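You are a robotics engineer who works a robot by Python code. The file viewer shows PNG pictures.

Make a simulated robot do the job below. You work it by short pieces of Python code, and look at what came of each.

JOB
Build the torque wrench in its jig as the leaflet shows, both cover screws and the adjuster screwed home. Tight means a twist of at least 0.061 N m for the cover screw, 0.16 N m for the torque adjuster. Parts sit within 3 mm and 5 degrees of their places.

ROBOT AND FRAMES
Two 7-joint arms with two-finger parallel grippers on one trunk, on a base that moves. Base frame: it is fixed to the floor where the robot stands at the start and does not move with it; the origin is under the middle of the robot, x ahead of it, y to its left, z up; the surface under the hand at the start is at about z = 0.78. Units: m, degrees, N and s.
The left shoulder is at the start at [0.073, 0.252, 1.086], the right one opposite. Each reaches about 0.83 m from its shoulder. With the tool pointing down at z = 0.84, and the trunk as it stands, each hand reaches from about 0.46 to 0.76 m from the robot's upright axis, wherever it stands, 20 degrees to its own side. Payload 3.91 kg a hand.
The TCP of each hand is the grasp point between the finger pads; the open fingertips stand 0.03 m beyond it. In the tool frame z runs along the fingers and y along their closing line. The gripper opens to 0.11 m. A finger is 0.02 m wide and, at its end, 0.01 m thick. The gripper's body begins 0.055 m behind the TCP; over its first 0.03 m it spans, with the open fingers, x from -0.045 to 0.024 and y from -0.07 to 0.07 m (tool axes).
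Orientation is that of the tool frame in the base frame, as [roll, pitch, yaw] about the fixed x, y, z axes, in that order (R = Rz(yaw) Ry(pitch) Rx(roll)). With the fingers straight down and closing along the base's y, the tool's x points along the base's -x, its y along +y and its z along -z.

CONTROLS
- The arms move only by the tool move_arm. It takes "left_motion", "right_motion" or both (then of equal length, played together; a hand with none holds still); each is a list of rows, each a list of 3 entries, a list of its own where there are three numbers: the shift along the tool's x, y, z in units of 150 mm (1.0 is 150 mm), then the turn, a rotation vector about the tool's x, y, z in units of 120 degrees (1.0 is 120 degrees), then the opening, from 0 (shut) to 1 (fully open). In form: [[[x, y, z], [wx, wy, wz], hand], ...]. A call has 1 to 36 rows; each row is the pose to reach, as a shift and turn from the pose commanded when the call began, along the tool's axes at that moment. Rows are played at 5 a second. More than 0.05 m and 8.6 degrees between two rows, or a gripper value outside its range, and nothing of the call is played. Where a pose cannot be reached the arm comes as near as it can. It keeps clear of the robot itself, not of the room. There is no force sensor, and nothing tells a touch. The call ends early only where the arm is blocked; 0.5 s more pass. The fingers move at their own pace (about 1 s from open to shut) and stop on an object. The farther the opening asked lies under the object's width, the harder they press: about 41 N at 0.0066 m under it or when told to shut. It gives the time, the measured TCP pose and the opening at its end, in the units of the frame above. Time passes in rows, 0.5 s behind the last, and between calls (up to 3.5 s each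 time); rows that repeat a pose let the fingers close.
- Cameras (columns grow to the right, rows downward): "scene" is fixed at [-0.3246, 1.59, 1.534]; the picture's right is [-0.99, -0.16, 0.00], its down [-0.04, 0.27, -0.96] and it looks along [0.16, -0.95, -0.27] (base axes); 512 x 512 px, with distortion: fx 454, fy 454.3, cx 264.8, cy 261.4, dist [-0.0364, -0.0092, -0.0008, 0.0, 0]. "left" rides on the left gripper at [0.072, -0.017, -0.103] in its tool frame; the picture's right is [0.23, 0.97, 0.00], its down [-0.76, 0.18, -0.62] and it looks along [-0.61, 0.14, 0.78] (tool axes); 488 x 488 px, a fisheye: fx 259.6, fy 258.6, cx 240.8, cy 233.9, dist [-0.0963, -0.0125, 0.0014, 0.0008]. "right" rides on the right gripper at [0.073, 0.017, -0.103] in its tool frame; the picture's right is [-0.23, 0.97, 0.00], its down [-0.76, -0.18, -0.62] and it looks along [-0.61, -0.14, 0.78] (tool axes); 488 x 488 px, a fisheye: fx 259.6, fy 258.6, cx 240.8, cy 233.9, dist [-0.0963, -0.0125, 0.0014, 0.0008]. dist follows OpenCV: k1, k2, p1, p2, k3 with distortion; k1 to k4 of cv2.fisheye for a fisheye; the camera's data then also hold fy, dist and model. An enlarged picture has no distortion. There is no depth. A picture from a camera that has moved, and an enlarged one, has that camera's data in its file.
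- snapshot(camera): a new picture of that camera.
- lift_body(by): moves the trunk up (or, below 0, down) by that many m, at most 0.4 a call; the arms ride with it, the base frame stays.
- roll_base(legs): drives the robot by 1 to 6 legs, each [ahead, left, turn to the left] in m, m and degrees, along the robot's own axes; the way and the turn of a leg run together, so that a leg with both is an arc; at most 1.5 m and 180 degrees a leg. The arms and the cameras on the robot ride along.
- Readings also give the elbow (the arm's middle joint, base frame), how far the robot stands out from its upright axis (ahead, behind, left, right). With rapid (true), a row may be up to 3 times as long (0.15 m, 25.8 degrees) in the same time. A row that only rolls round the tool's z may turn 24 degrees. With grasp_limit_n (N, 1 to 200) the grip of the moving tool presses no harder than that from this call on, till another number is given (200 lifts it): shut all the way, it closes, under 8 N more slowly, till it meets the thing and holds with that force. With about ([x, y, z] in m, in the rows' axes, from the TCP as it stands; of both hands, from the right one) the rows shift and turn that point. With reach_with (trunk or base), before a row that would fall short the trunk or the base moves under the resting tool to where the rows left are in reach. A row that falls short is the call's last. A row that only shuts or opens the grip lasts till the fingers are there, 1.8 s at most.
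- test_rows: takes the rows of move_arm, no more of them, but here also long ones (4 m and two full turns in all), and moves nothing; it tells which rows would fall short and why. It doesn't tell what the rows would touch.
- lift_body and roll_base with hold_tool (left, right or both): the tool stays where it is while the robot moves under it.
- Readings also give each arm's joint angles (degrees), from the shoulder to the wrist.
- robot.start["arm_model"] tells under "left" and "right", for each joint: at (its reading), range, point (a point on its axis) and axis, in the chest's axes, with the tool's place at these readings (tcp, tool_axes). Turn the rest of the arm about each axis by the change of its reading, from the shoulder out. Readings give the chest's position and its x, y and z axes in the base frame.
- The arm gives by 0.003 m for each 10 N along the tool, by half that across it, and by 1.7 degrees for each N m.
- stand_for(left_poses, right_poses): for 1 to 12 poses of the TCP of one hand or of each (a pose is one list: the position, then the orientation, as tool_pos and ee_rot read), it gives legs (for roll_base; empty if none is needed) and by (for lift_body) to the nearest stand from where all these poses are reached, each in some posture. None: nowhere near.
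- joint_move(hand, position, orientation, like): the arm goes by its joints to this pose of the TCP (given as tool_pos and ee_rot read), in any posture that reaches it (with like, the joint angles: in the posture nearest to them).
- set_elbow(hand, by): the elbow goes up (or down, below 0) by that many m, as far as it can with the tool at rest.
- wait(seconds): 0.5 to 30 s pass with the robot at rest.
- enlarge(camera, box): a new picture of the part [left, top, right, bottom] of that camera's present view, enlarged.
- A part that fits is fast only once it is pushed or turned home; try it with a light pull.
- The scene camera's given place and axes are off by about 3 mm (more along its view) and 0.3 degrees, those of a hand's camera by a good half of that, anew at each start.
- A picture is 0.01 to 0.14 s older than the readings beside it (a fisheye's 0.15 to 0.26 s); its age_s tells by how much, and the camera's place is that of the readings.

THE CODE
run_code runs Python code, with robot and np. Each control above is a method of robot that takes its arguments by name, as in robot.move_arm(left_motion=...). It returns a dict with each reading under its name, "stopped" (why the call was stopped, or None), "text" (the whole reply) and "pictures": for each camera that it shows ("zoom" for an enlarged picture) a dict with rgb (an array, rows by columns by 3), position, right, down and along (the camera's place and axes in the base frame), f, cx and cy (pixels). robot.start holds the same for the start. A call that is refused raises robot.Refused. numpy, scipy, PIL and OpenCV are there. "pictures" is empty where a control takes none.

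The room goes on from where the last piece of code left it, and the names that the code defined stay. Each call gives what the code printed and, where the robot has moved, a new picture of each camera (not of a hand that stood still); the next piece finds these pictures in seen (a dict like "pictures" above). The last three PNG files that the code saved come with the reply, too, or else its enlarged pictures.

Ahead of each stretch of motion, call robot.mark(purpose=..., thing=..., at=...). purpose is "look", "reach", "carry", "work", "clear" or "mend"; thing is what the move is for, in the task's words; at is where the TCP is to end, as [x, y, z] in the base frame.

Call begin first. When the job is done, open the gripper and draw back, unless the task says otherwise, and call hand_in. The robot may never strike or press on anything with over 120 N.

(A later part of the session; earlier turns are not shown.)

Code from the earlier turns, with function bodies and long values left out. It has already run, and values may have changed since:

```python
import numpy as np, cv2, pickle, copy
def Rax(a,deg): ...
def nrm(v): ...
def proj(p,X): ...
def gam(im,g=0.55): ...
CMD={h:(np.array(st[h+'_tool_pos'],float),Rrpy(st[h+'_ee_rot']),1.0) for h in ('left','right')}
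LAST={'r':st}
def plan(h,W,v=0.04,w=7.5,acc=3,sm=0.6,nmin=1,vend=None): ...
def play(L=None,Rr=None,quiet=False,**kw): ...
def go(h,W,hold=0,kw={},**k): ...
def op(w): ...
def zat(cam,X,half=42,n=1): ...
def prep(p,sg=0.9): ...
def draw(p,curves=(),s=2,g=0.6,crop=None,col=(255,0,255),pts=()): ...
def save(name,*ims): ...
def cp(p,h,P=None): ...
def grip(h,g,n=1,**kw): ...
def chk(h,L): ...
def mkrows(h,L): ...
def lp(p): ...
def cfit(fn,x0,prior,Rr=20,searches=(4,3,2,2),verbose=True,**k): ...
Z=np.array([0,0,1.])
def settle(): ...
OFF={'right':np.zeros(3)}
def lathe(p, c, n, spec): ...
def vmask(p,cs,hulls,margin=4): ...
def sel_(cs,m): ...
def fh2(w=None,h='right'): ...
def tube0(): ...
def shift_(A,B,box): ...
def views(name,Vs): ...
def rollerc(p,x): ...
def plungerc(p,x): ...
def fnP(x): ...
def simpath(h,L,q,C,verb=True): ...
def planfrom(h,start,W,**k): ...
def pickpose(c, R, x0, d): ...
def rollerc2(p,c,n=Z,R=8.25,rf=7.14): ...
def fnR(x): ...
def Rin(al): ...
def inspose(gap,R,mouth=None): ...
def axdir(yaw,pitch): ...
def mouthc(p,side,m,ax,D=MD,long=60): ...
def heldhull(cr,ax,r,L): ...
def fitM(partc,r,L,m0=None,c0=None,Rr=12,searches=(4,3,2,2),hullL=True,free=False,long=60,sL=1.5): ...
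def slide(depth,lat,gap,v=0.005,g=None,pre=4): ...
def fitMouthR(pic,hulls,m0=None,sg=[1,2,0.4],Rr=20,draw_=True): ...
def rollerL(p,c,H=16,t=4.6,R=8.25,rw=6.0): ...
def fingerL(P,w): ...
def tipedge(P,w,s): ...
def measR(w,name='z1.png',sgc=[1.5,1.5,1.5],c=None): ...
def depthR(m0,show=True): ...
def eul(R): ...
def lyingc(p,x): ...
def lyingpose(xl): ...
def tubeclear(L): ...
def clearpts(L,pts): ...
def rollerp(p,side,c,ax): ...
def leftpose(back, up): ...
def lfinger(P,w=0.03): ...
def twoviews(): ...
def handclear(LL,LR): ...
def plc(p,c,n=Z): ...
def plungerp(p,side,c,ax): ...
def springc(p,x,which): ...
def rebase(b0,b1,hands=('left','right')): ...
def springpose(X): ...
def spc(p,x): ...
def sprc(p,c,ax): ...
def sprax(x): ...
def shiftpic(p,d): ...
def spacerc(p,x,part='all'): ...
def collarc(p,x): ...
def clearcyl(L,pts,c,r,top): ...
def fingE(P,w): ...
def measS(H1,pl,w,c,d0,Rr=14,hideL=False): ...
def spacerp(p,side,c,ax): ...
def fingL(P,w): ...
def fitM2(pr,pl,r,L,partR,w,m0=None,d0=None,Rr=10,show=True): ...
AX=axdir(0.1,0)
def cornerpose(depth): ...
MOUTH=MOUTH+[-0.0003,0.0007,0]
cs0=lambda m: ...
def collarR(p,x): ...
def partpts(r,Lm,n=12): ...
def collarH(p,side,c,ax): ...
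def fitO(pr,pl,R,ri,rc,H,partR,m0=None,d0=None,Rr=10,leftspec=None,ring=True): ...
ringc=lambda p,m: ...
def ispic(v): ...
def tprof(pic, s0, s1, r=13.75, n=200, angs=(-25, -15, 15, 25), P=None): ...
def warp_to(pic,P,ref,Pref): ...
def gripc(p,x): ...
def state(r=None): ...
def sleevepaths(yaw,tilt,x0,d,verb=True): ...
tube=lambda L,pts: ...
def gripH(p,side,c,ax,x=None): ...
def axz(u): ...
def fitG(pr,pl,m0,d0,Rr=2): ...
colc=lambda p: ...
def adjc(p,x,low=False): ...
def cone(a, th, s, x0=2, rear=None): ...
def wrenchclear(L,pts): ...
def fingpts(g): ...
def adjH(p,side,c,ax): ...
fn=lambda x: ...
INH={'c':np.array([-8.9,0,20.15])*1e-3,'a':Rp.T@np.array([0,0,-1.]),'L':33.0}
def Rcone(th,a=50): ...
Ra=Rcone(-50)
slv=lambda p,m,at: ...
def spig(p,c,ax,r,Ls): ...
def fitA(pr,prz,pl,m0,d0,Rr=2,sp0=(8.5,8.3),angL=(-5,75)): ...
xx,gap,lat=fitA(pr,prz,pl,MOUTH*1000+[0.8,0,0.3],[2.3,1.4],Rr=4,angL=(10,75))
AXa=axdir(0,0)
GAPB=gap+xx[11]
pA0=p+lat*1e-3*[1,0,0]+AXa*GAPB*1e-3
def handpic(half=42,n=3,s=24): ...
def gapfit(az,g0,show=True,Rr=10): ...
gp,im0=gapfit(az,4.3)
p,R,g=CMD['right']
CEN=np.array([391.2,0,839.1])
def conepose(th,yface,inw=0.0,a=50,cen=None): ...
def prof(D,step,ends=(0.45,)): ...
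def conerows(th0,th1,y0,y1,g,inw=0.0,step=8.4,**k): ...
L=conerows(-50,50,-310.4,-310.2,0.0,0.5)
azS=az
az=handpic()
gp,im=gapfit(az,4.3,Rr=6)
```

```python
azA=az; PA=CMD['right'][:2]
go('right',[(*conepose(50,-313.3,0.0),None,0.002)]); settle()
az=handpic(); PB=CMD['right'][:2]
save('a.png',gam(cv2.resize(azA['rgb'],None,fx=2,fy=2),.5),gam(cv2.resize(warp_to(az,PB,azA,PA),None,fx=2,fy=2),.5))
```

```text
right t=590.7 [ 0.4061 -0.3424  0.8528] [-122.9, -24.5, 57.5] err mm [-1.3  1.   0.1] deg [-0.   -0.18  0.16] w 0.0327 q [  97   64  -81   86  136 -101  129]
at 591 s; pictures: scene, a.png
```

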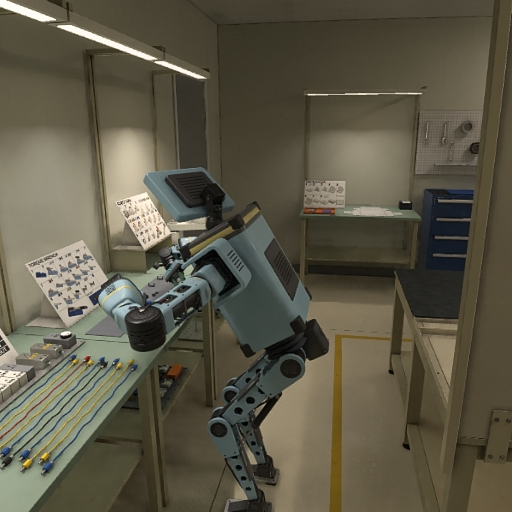

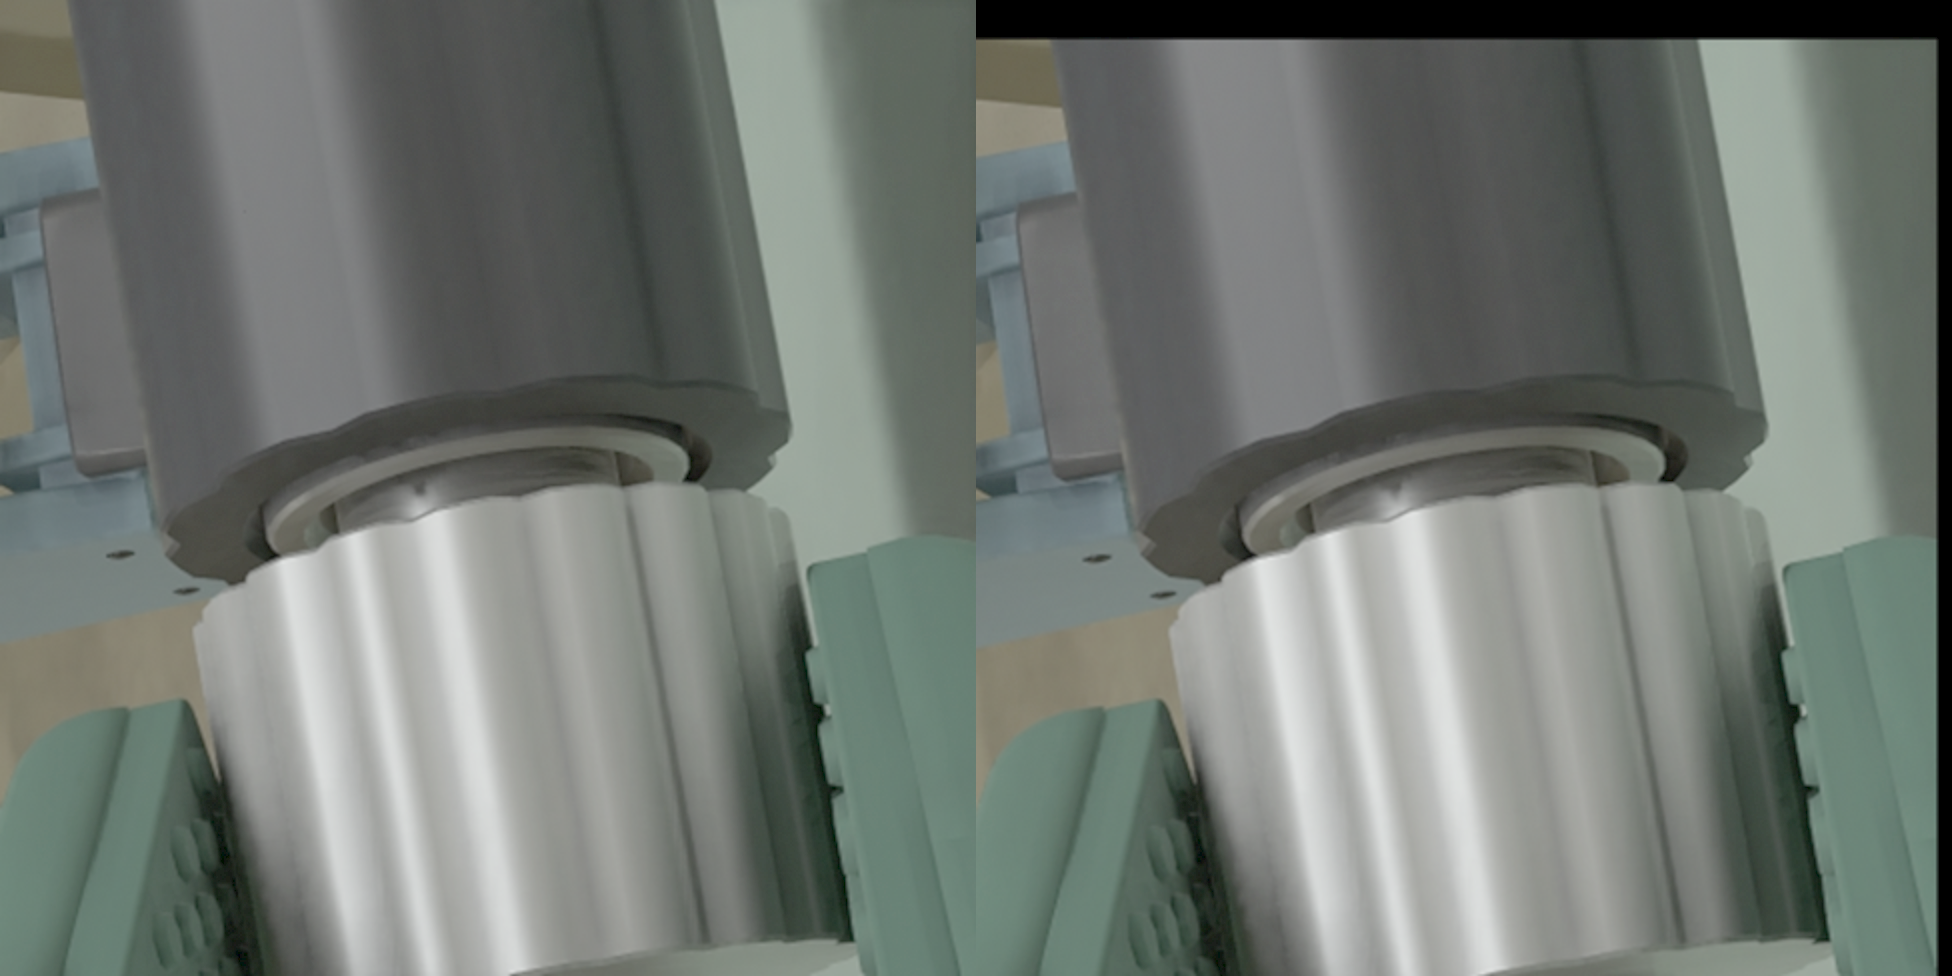

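```python
RL=CMD['left'][1]; HC=np.array([390.8,-51.2,852.8])
def leftgrasp(HC,d=12,x0=3): return pickpose(HC*1e-3,RL,x0,d)
pLg=leftgrasp(HC); hovL=pLg-RL[:,2]*0.03+[0,0,0.008]; print(pLg,hovL)
LL=plan('left',[(hovL+[0,0.03,0.02],RL,op(0.07),0.025),(hovL,RL,op(0.072),0.015)]); print(len(LL),chk('left',LL+[(pLg,RL,op(0.07))]))
C,qR,qL=state(); simpath('left',LL+[(pLg,RL,0)],qL,C)
Lret=conerows(50,-50,-312.4,-312.4,op(0.044))
print(handclear([(pLg,RL,0)],Lret))
print(robot.test_rows(left_motion=mkrows('left',LL+[(pLg,RL,op(0.07))]*(14-len(LL))),right_motion=mkrows('right',Lret))['text'])
```

```text
[ 0.3908 -0.0301  0.8624] [ 0.3909 -0.0072  0.8897]
13 every row is in reach
  q [ 85.  34. -71. 123.  73. -54. -11.] minmargin 10 maxerr 0.0000 elbow [0.316 0.409 0.926] wrist [0.391 0.115 0.985] sum|dq| [ 8. 41. 15. 11. 42.  3. 32.]
[294. 295. 296. 297. 298. 300. 302. 301. 299. 297. 296. 295. 294. 294.]
every row is in reach
at 591 s; pictures: scene
```

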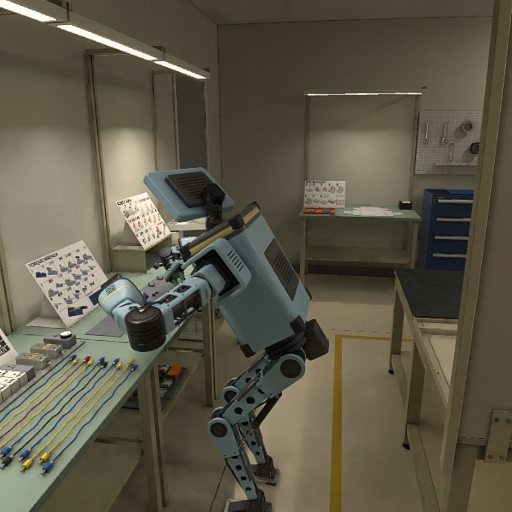

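```python
robot.mark(purpose='work',thing='torque adjuster',at=[float(v) for v in Lret[-1][0]])
azA=az; PA=CMD['right'][:2]
grip('right',op(0.043))
az=handpic(); PB=CMD['right'][:2]
save('a.png',gam(cv2.resize(azA['rgb'],None,fx=2,fy=2),.5),gam(cv2.resize(warp_to(az,PB,azA,PA),None,fx=2,fy=2),.5))
```

```text
right t=591.8 [ 0.4079 -0.3442  0.8519] [-122.8, -24.5, 57.3] err mm [ 0.5 -0.8 -0.8] deg [ 0.05 -0.1   0.  ] w 0.0431 q [  97   64  -81   85  136 -101  129]
at 592 s; pictures: scene, right, a.png
```

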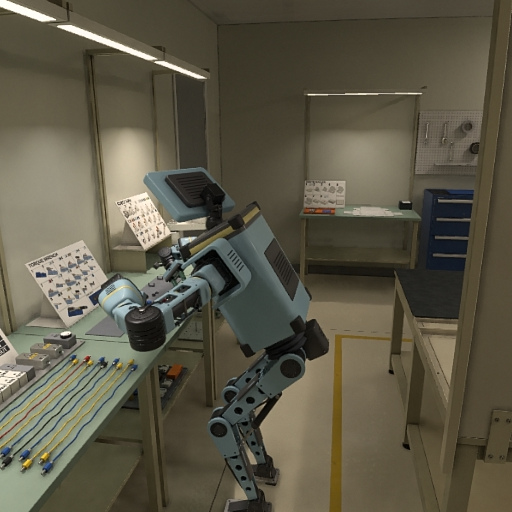

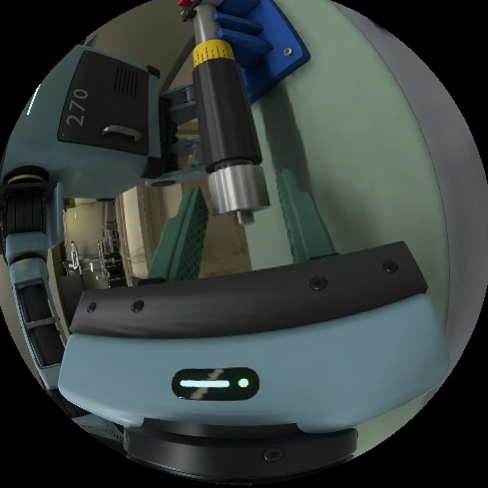

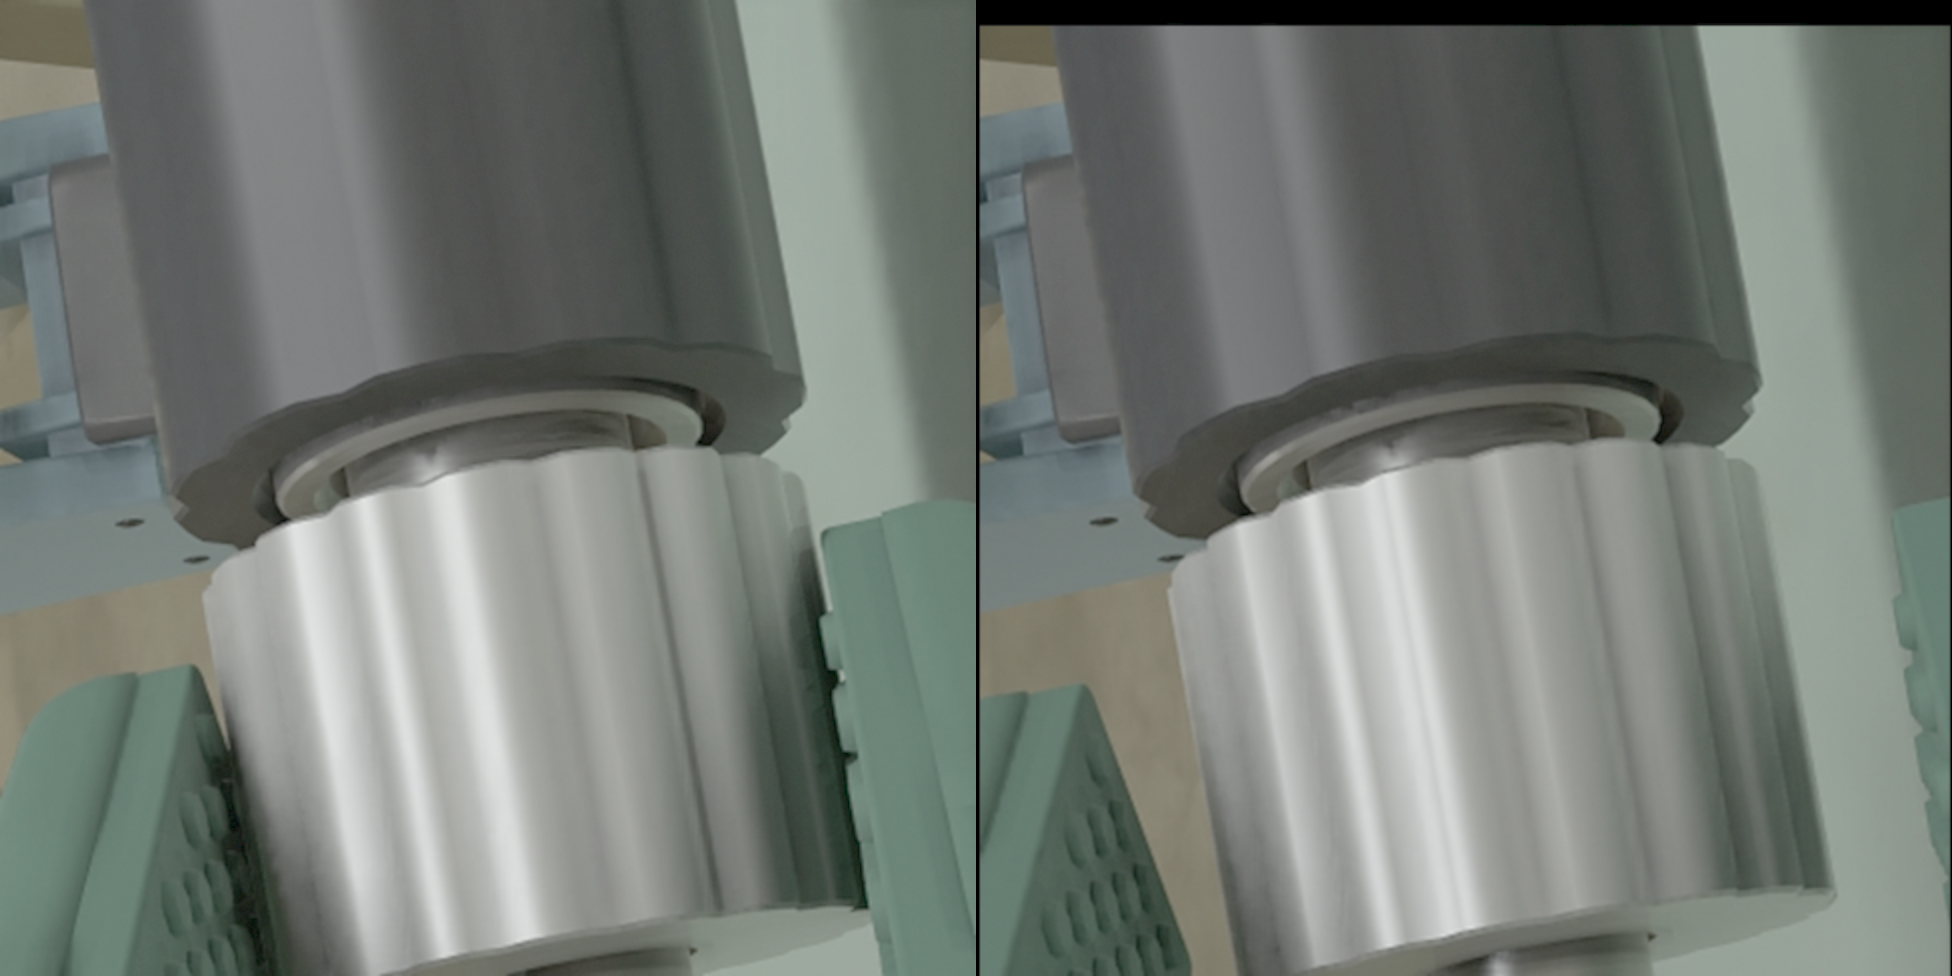

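```python
def freefit(az,show=True):
    P=CMD['right'][:2]; c0=(P[0]+P[1]@INH['c'])*1000; ax=P[1]@INH['a']; az['_g']=prep(az); fg=[h-OFF['right'] for h in fh2()]
    cb=lambda c: lathe(az,c,-ax,[('near',24,16.6,60),('near',0,16.6,70),('sil',1,16.8,23),('near',0,6.55,60)])
    M=vmask(az,cb(c0),fg,3); fn=lambda x:[(az,sel_(cb(x),M))]
    x=cfit(fn,c0,lambda y:(y-c0)/2,Rr=16,searches=(4,3,2),verbose=False); print('adjuster rear at',x.round(2),'off',(x-c0).round(2),'tool',(P[1].T@(x-c0)).round(2))
    return x,draw(az,fn(x)[0][1],s=2,g=0.5)
xf50,im0=freefit(handpic(50,2,14))
Lret=conerows(50,-50,-312.6,-312.4,op(0.043))
robot.mark(purpose='reach',thing='head (to steady it while the adjuster is turned)',at=[float(v) for v in pLg])
play(LL,Lret); settle()
xfm50,im1=freefit(handpic(50,2,14)); save('z1.png',im0,im1)
l=cp(zat('left',HC*1e-3,70,n=2),'left')
def headL(p,c): return lathe(p,c,Z,[('near',0.2,27.9,85),('near',3.9,27.9,85),('sil',5,27.6,17)])
save('a.png',draw(l,headL(l,HC),s=2))
```

```text
adjuster rear at [ 388.02 -335.55  837.97] off [-3.18  1.75 -1.13] tool [-0.69 -1.18  3.55]
left t=595.2 [ 0.3905 -0.0075  0.8882] [-179.5, 49.9, 90.5] err mm [-0.4 -0.3 -1.5] deg [0.1  0.32 0.22] w 0.0719 q [ 89  38 -70 126  78 -54 -11]
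right t=595.2 [ 0.3749 -0.3421  0.8522] [122.8, -24.4, 122.6] err mm [-0.1  0.4 -0.5] deg [-0.04  0.05 -0.1 ] w 0.0431 q [ 103  103 -107  132  146  -12   35]
adjuster rear at [ 389.49 -336.29  838.41] off [-1.71  0.11 -0.69] tool [ 0.65 -1.63 -0.59]
at 596 s; pictures: scene, right, left, z1.png, a.png
```

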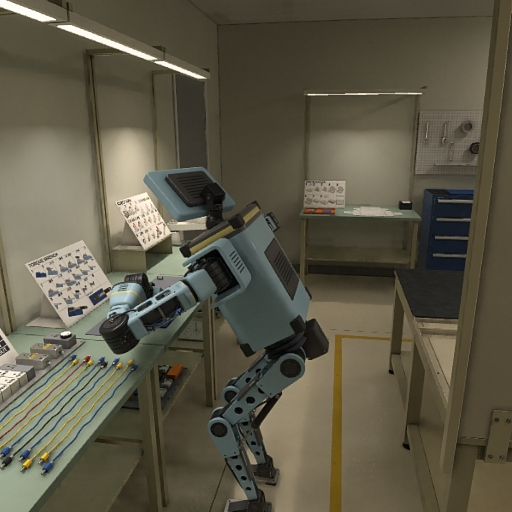

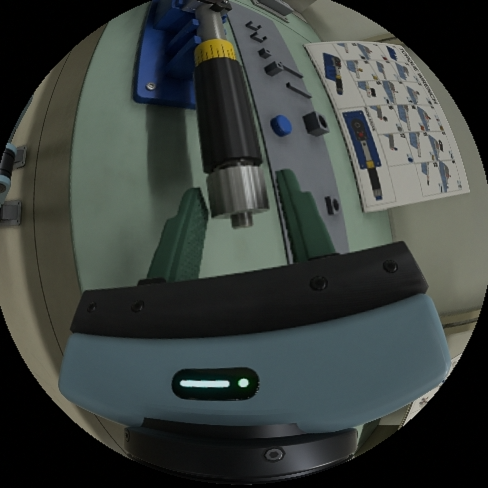

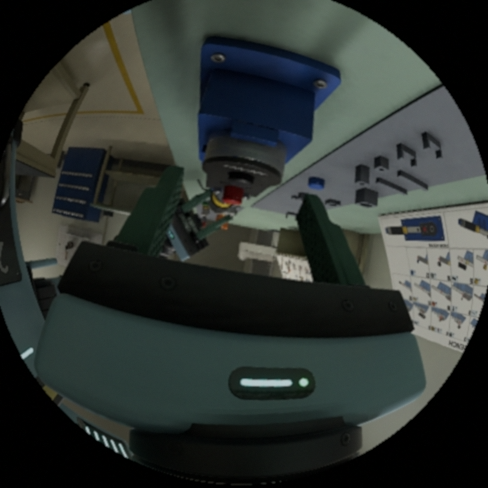

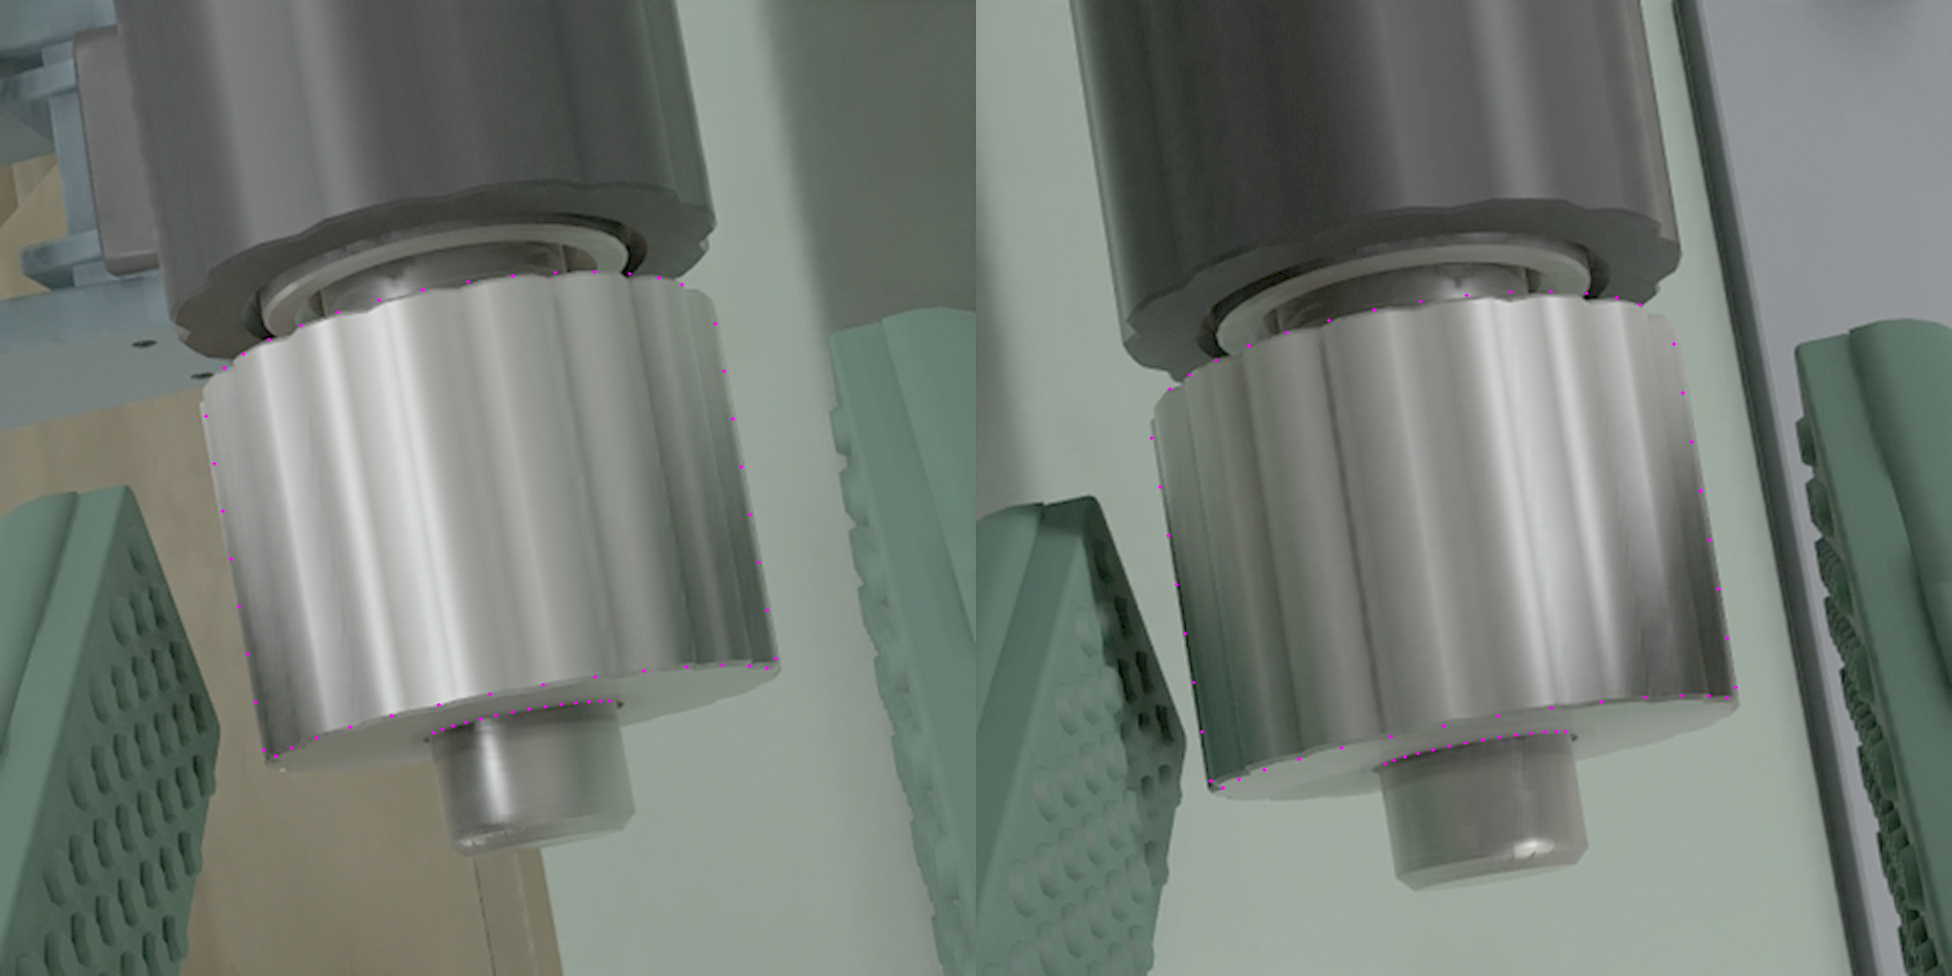

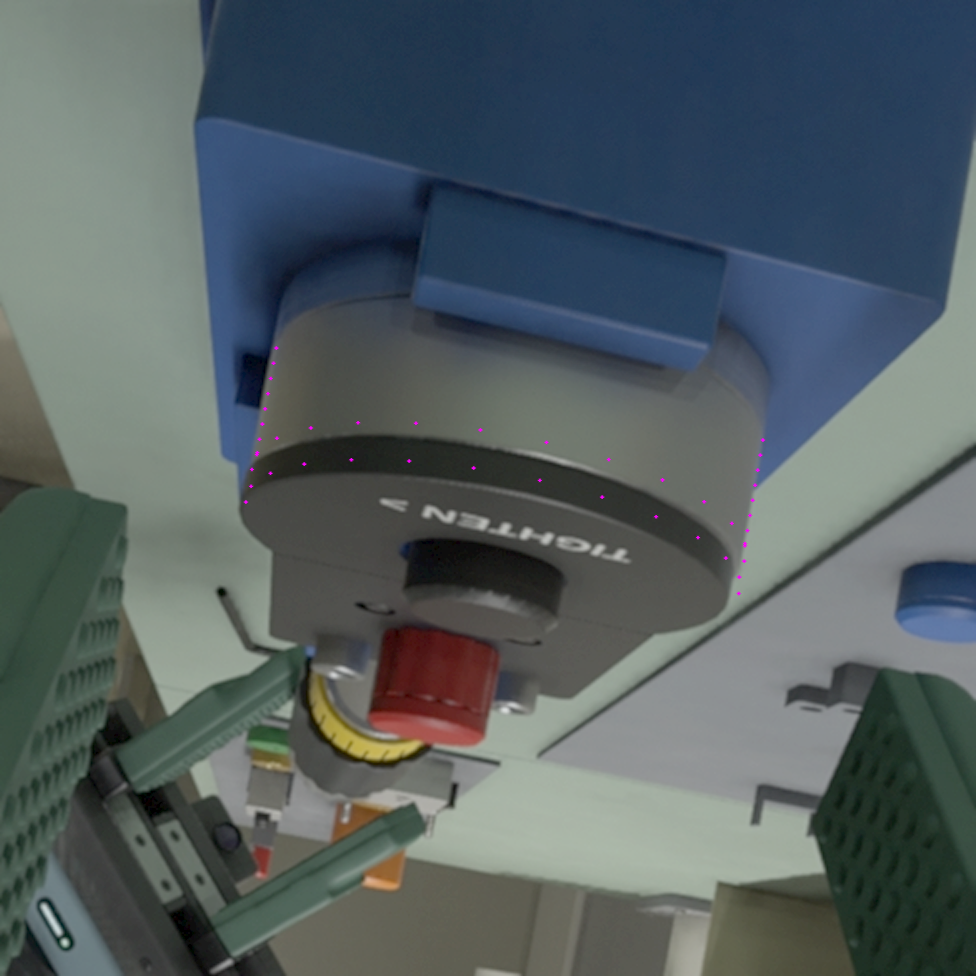

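```python
l=cp(zat('left',HC*1e-3,95,n=3),'left')
def headL(p,c): return lathe(p,c,Z,[('near',0.2,27.9,80),('near',3.9,27.9,80),('sil',5,27.6,17)])+lathe(p,c+[0,0,0],Z,[('near',0,9.0,70)])[:0]
fn=lambda x:[(l,headL(l,x))]
xh=cfit(fn,HC+[0,0,1.5],lambda y:(y-HC)/[2,1.5,2],Rr=6)
PL_=CMD['left'][:2]; w_=LAST['r']['left_gripper_width']
def tipl(P,w): return [P[0]+np.array([[x_,s*(w/2+0.0005),0.03] for x_ in np.linspace(-0.01,0.01,6)]+[[0.01,s*(w/2+0.0005),z_] for z_ in np.linspace(0,0.03,8)])@P[1].T for s in (-1,1)]
save('a.png',draw(l,fn(xh)[0][1]+tipl(PL_,w_),s=2))
```

```text
shifts [array([-2.,  0.])]
fit [390.31 -50.38 854.63] 
 sd [0.14 0.66 0.3 ] medres 0.18
at 596 s; pictures: a.png
```

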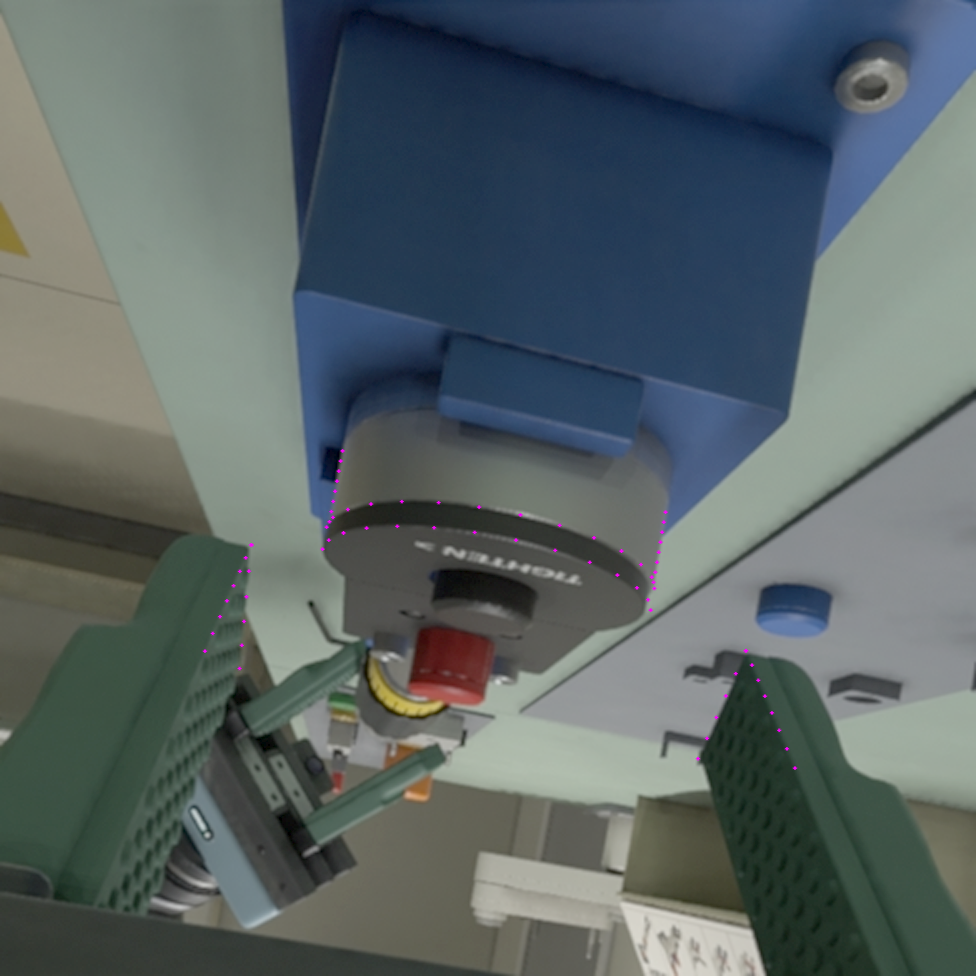

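```python
pLg=leftgrasp(xh,13,3)
robot.mark(purpose='reach',thing='head (to steady it while the adjuster is turned)',at=[float(v) for v in pLg])
go('left',[(pLg,RL,op(0.066),0.012)]); settle()
l=cp(zat('left',xh*1e-3,80,n=3),'left')
fn=lambda x:[(l,lathe(l,x,Z,[('near',0.2,27.9,65),('near',3.9,27.9,65),('sil',13,27.6,19)]))]
xh2=cfit(fn,xh,lambda y:(y-xh)/[2,1,1.5],Rr=6)
save('a.png',draw(l,fn(xh2)[0][1]+tipl(CMD['left'][:2],LAST['r']['left_gripper_width']),s=2))
```

```text
left t=597.3 [ 0.3901 -0.029   0.8631] [-179.4, 49.7, 90.4] err mm [-0.3  0.3 -0.1] deg [0.3  0.39 0.04] w 0.0661 q [ 87  35 -73 123  74 -52 -11]
shifts [array([ 0., -4.])]
fit [390.34 -50.6  853.76] 
 sd [0.07 0.33 0.1 ] medres 0.08
at 598 s; pictures: scene, left, a.png
```

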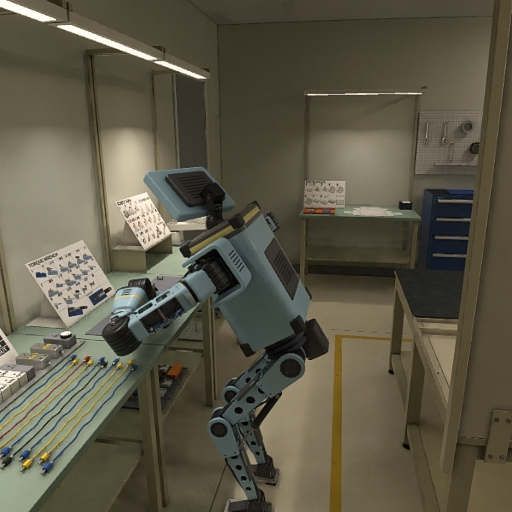

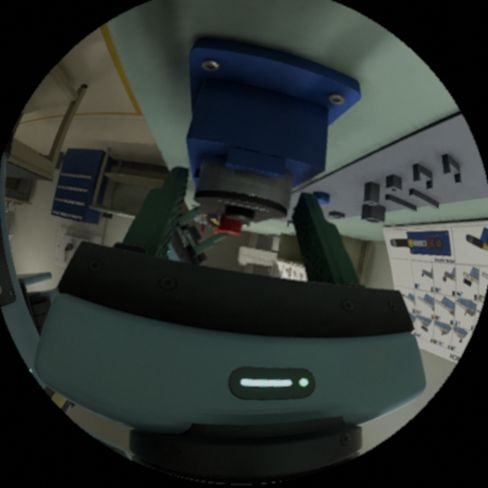

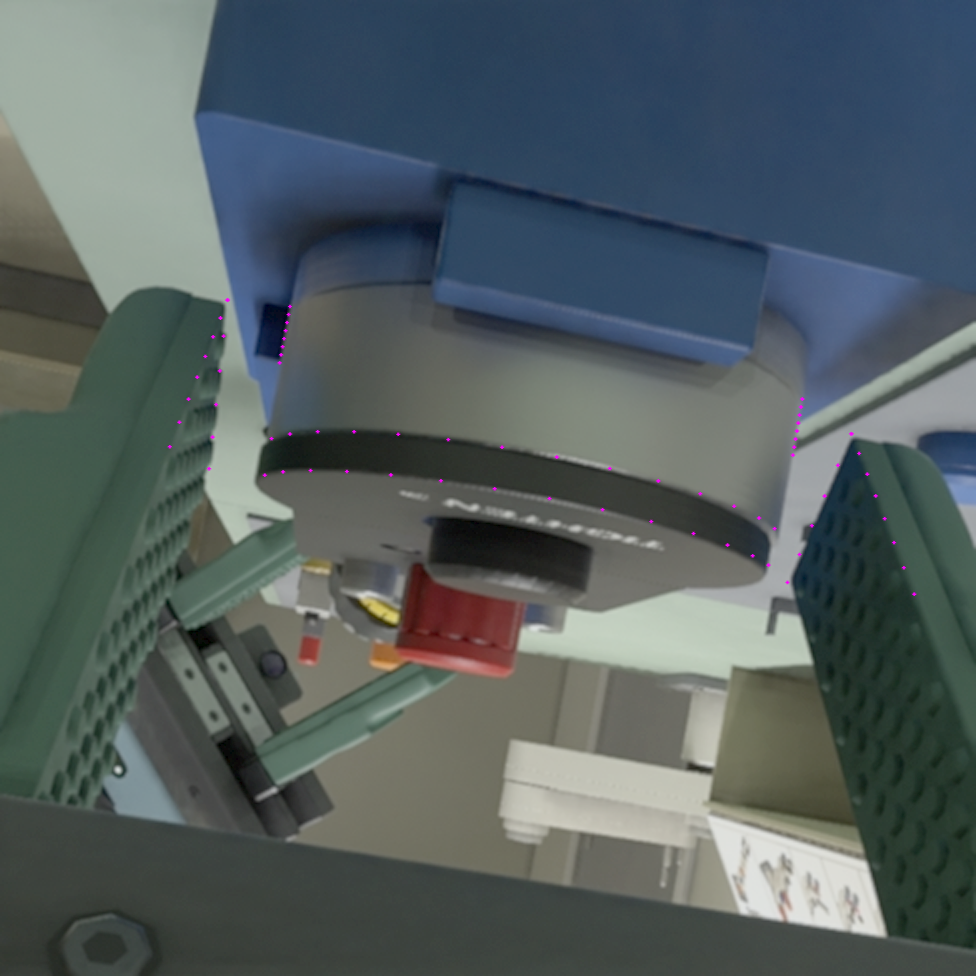

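```python
robot.mark(purpose='work',thing='head (held steady)',at=[float(v) for v in pLg])
grip('left',0.0,grasp_limit_n=30)
plH0=zat('left',xh*1e-3,110,n=2)
xf,im1=freefit(handpic(50,2,14))
CEN=np.array([389.7,0,838.7]); YF=-312.3
L=[(*conepose(-50,YF),op(0.043))]; L+=[(*conepose(-50,YF),0.0)]+conerows(-50,50,YF,YF+0.9,0.0)
robot.mark(purpose='work',thing='torque adjuster',at=[float(v) for v in L[-1][0]])
play(None,L,grasp_limit_n=12)
az=handpic(); gp,im=gapfit(az,3.6,Rr=6); save('a.png',im1,im)
print(LAST['r']['left_tool_pos'],LAST['r']['left_ee_rot'],LAST['r']['left_gripper_width'])
```

```text
left t=598.8 [ 0.3903 -0.029   0.8634] [-179.4, 49.7, 90.4] err mm [-0.1  0.3  0.2] deg [0.3  0.39 0.04] w 0.0558 q [ 87  35 -73 123  74 -52 -11]
adjuster rear at [ 389.45 -336.38  838.46] off [-1.75  0.02 -0.64] tool [ 0.61 -1.61 -0.69]
right t=603.2 [ 0.4062 -0.3427  0.8509] [-122.6, -24.2, 57.6] err mm [ 0.3 -1.2 -1.4] deg [-0.11  0.21  0.39] w 0.0337 q [  91   64  -74   85  134 -103  131]
gap body-tube 4.19 lat(tool) [-0.02  0.01  0.02] inhand shift 0.22 mouth y -306.99
[0.3902, -0.029, 0.8635] [-179.5, 49.9, 90.7] 0.0558
at 603 s; pictures: scene, right, left, a.png
```

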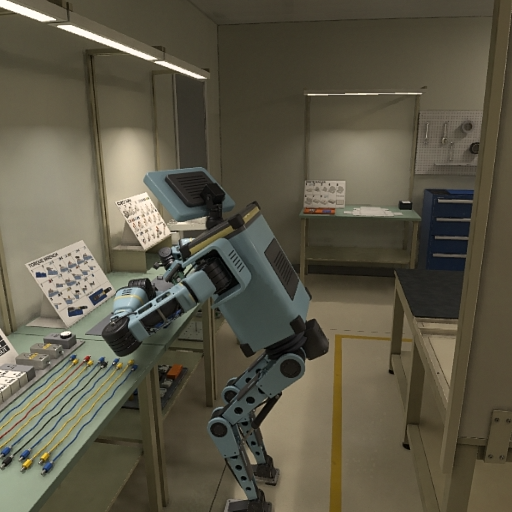

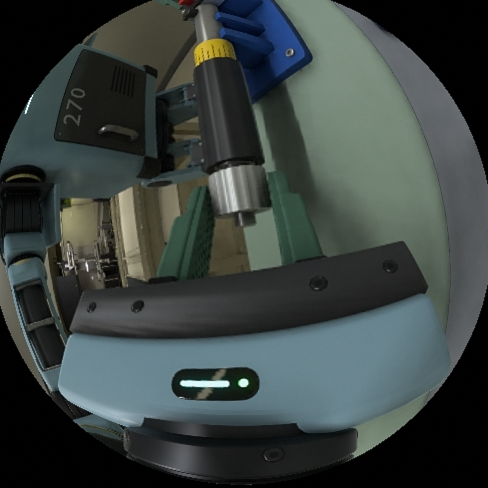

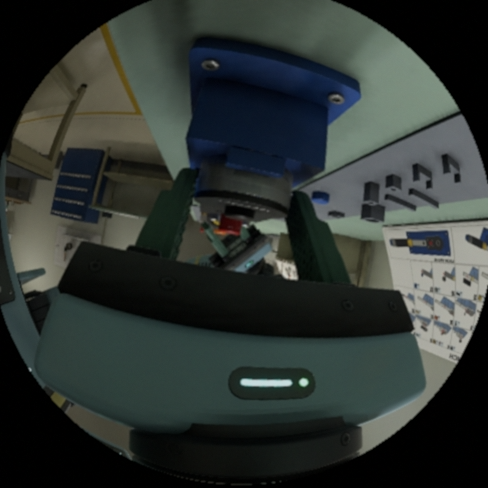

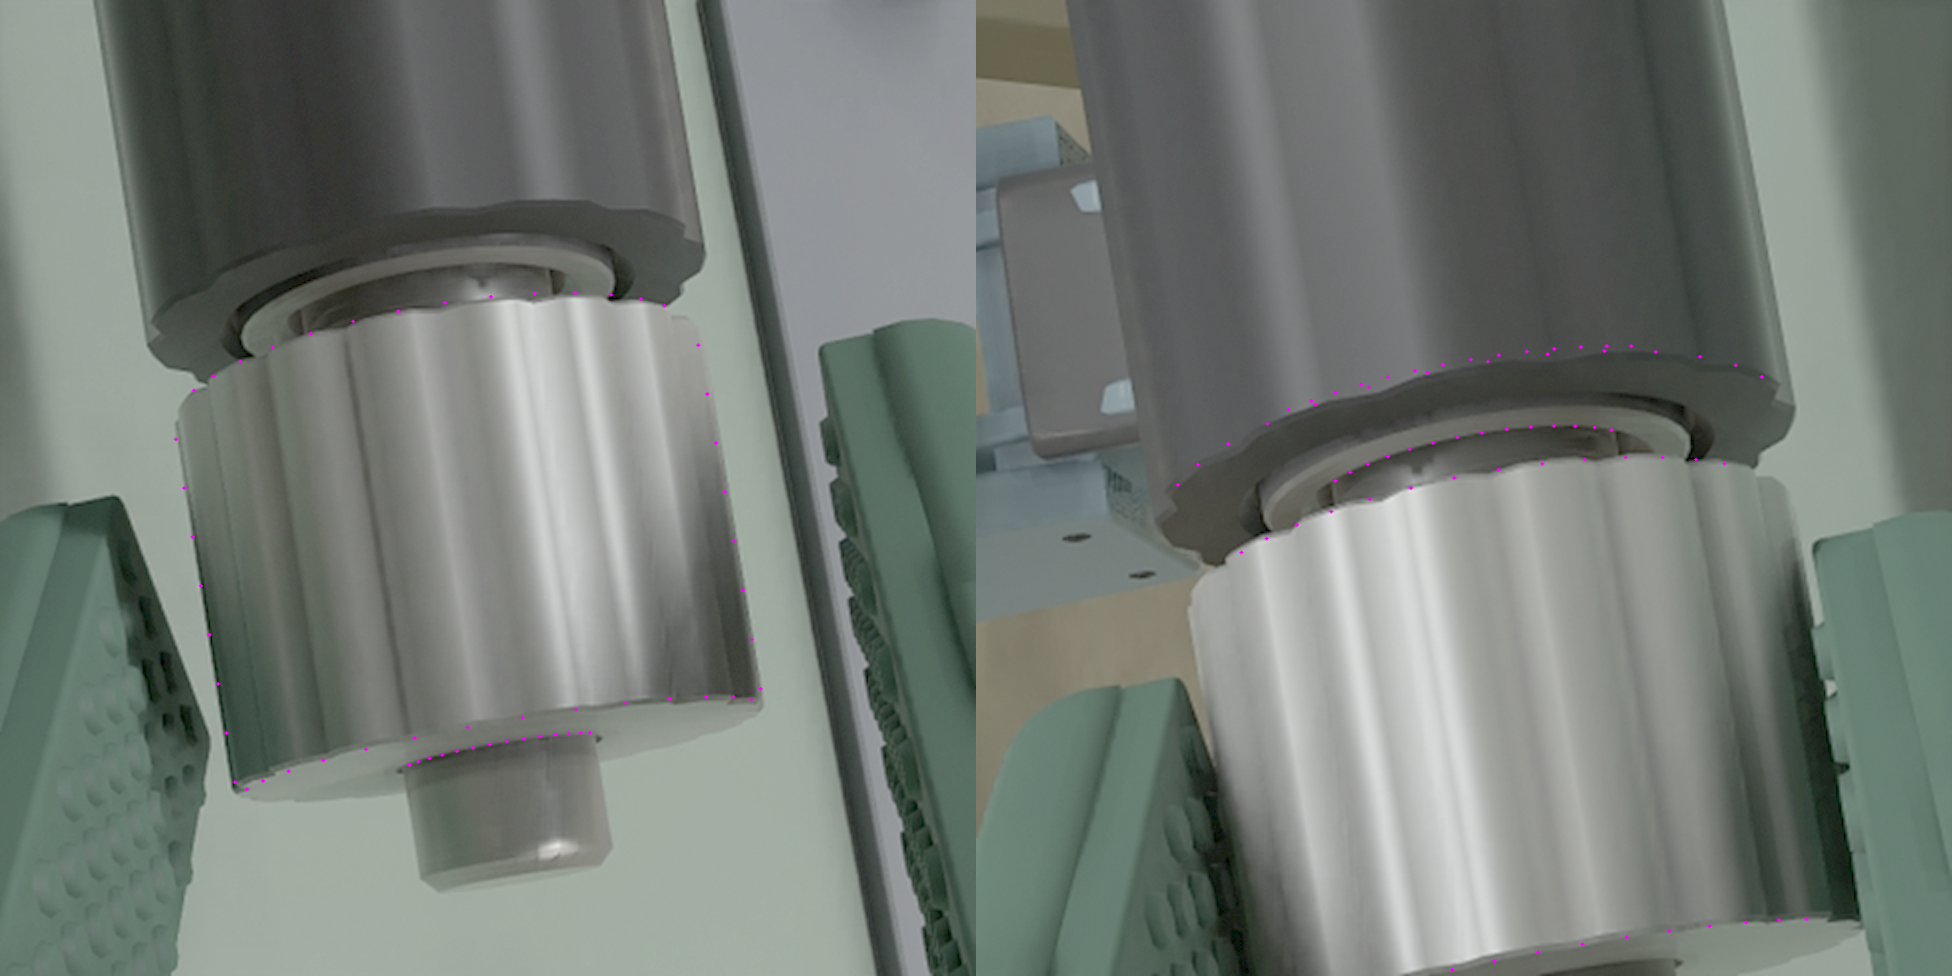

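```python
def gapprof(az,g0,plot=False):
    # az carries its own camera pose; work in the camera's hand frame
    P=az['_P']; c0=(P[0]+P[1]@INH['c'])*1000; ax=P[1]@INH['a']; G=cv2.GaussianBlur(az['rgb'].astype(np.float32).mean(2)**0.5,(0,0),0.8)
    v=az['position']*1000-c0; up=nrm(v-ax*(v@ax)); s=np.arange(18,34,0.02)
    def pr_(r,angs):
        o=[]
        for an in angs:
            uv=proj(az,(c0+np.outer(s,ax)+Rax(ax,an)@up*r)*1e-3).astype(np.float32); o.append(cv2.remap(G,uv[None,:,0],uv[None,:,1],cv2.INTER_LINEAR)[0])
        return np.gradient(np.array(o),axis=1)
    def pk(D,lo,hi,sg): m=(s>=lo)&(s<=hi); return np.array([s[m][np.argmax(sg*d[m])] for d in D])
    sb=np.mean(pk(pr_(16.6,np.linspace(-18,18,19)),22.6,25.2,-1))
    ss=np.mean(pk(pr_(17.5,np.linspace(-26,26,27)),sb+g0+0.0,sb+g0+1.9,1))
    si=np.median(pk(pr_(9.8,np.linspace(-30,30,13)),sb+g0-0.9,sb+g0+0.7,1))
    return round(sb,2),round(si-sb,2),round(ss-sb,2)
azS['_P']=(pA0-AXa*0.0013,Ra); azA['_P']=PA; az['_P']=CMD['right'][:2]
print(gapprof(azS,4.7),gapprof(azA,4.3),gapprof(az,4.1))
```

```text
(np.float64(23.98), np.float64(4.9), np.float64(5.51)) (np.float64(24.0), np.float64(4.56), np.float64(5.3)) (np.float64(24.23), np.float64(4.19), np.float64(4.95))
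at 603 s; pictures: none, as the robot has not moved
```

```python
GAP=4.19; YF=-312.3+0.35; GL=[]
def cycle(step=0.35,**kw):
    global YF,GAP,az
    p,R,g=CMD['right']; o=op(0.042)
    L=[(p,R,o)]+conerows(50,-50,YF,YF,o)+[(*conepose(-50,YF),0.0)]+conerows(-50,50,YF,YF+0.45,0.0)
    r=play(None,L,**kw); az=handpic(n=2); az['_P']=CMD['right'][:2]
    m=gapprof(az,GAP-step+0.1); d=GAP-m[1]; print('   gap',m,'advance %.2f'%d,'left',r['left_tool_pos'],r['left_ee_rot']); GL.append((az,m,r['right_ee_rot']))
    GAP=m[1]; YF+=float(np.clip(d,0,0.4)); return r,d
robot.mark(purpose='work',thing='torque adjuster',at=[float(v) for v in conepose(50,YF+2)[0]])
for i in range(5):
    r,d=cycle()
    if r['stopped'] or d<0.2: break
save('a.png',draw(az,s=2,g=0.5),draw(zat('left',xh*1e-3,110,n=1),s=2))
```

```text
right t=610.7 [ 0.4063 -0.3426  0.8505] [-122.6, -24.6, 57.3] err mm [ 0.4 -1.  -1.8] deg [ 0.23 -0.    0.09] w 0.0332 q [  86   63  -66   85  132 -105  132]
   gap (np.float64(23.25), np.float64(3.73), np.float64(4.42)) advance 0.46 left [0.39, -0.0291, 0.8635] [-179.3, 50.0, 90.7]
right t=618.7 [ 0.4064 -0.3424  0.8505] [-122.7, -24.5, 57.5] err mm [ 0.5 -1.2 -1.8] deg [ 0.1  -0.03  0.25] w 0.0325 q [  86   63  -66   85  132 -105  132]
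   gap (np.float64(23.47), np.float64(3.39), np.float64(4.09)) advance 0.34 left [0.3901, -0.029, 0.8635] [-179.4, 50.0, 90.6]
right t=626.3 [ 0.406  -0.3402  0.8512] [-122.9, -24.4, 57.5] err mm [ 0.1  0.7 -1.1] deg [-0.09 -0.13  0.16] w 0.0332 q [  84   63  -64   86  131 -105  133]
   gap (np.float64(22.96), np.float64(2.54), np.float64(3.28)) advance 0.85 left [0.3901, -0.0291, 0.8634] [-179.5, 49.9, 90.6]
right t=633.8 [ 0.4055 -0.3403  0.8515] [-122.9, -24.3, 57.5] err mm [-0.4  0.2 -0.8] deg [-0.17 -0.07  0.16] w 0.0335 q [  84   63  -63   86  131 -105  134]
   gap (np.float64(22.79), np.float64(2.55), np.float64(3.28)) advance -0.01 left [0.39, -0.0292, 0.8634] [-179.5, 49.9, 90.6]
at 634 s; pictures: scene, a.png
```

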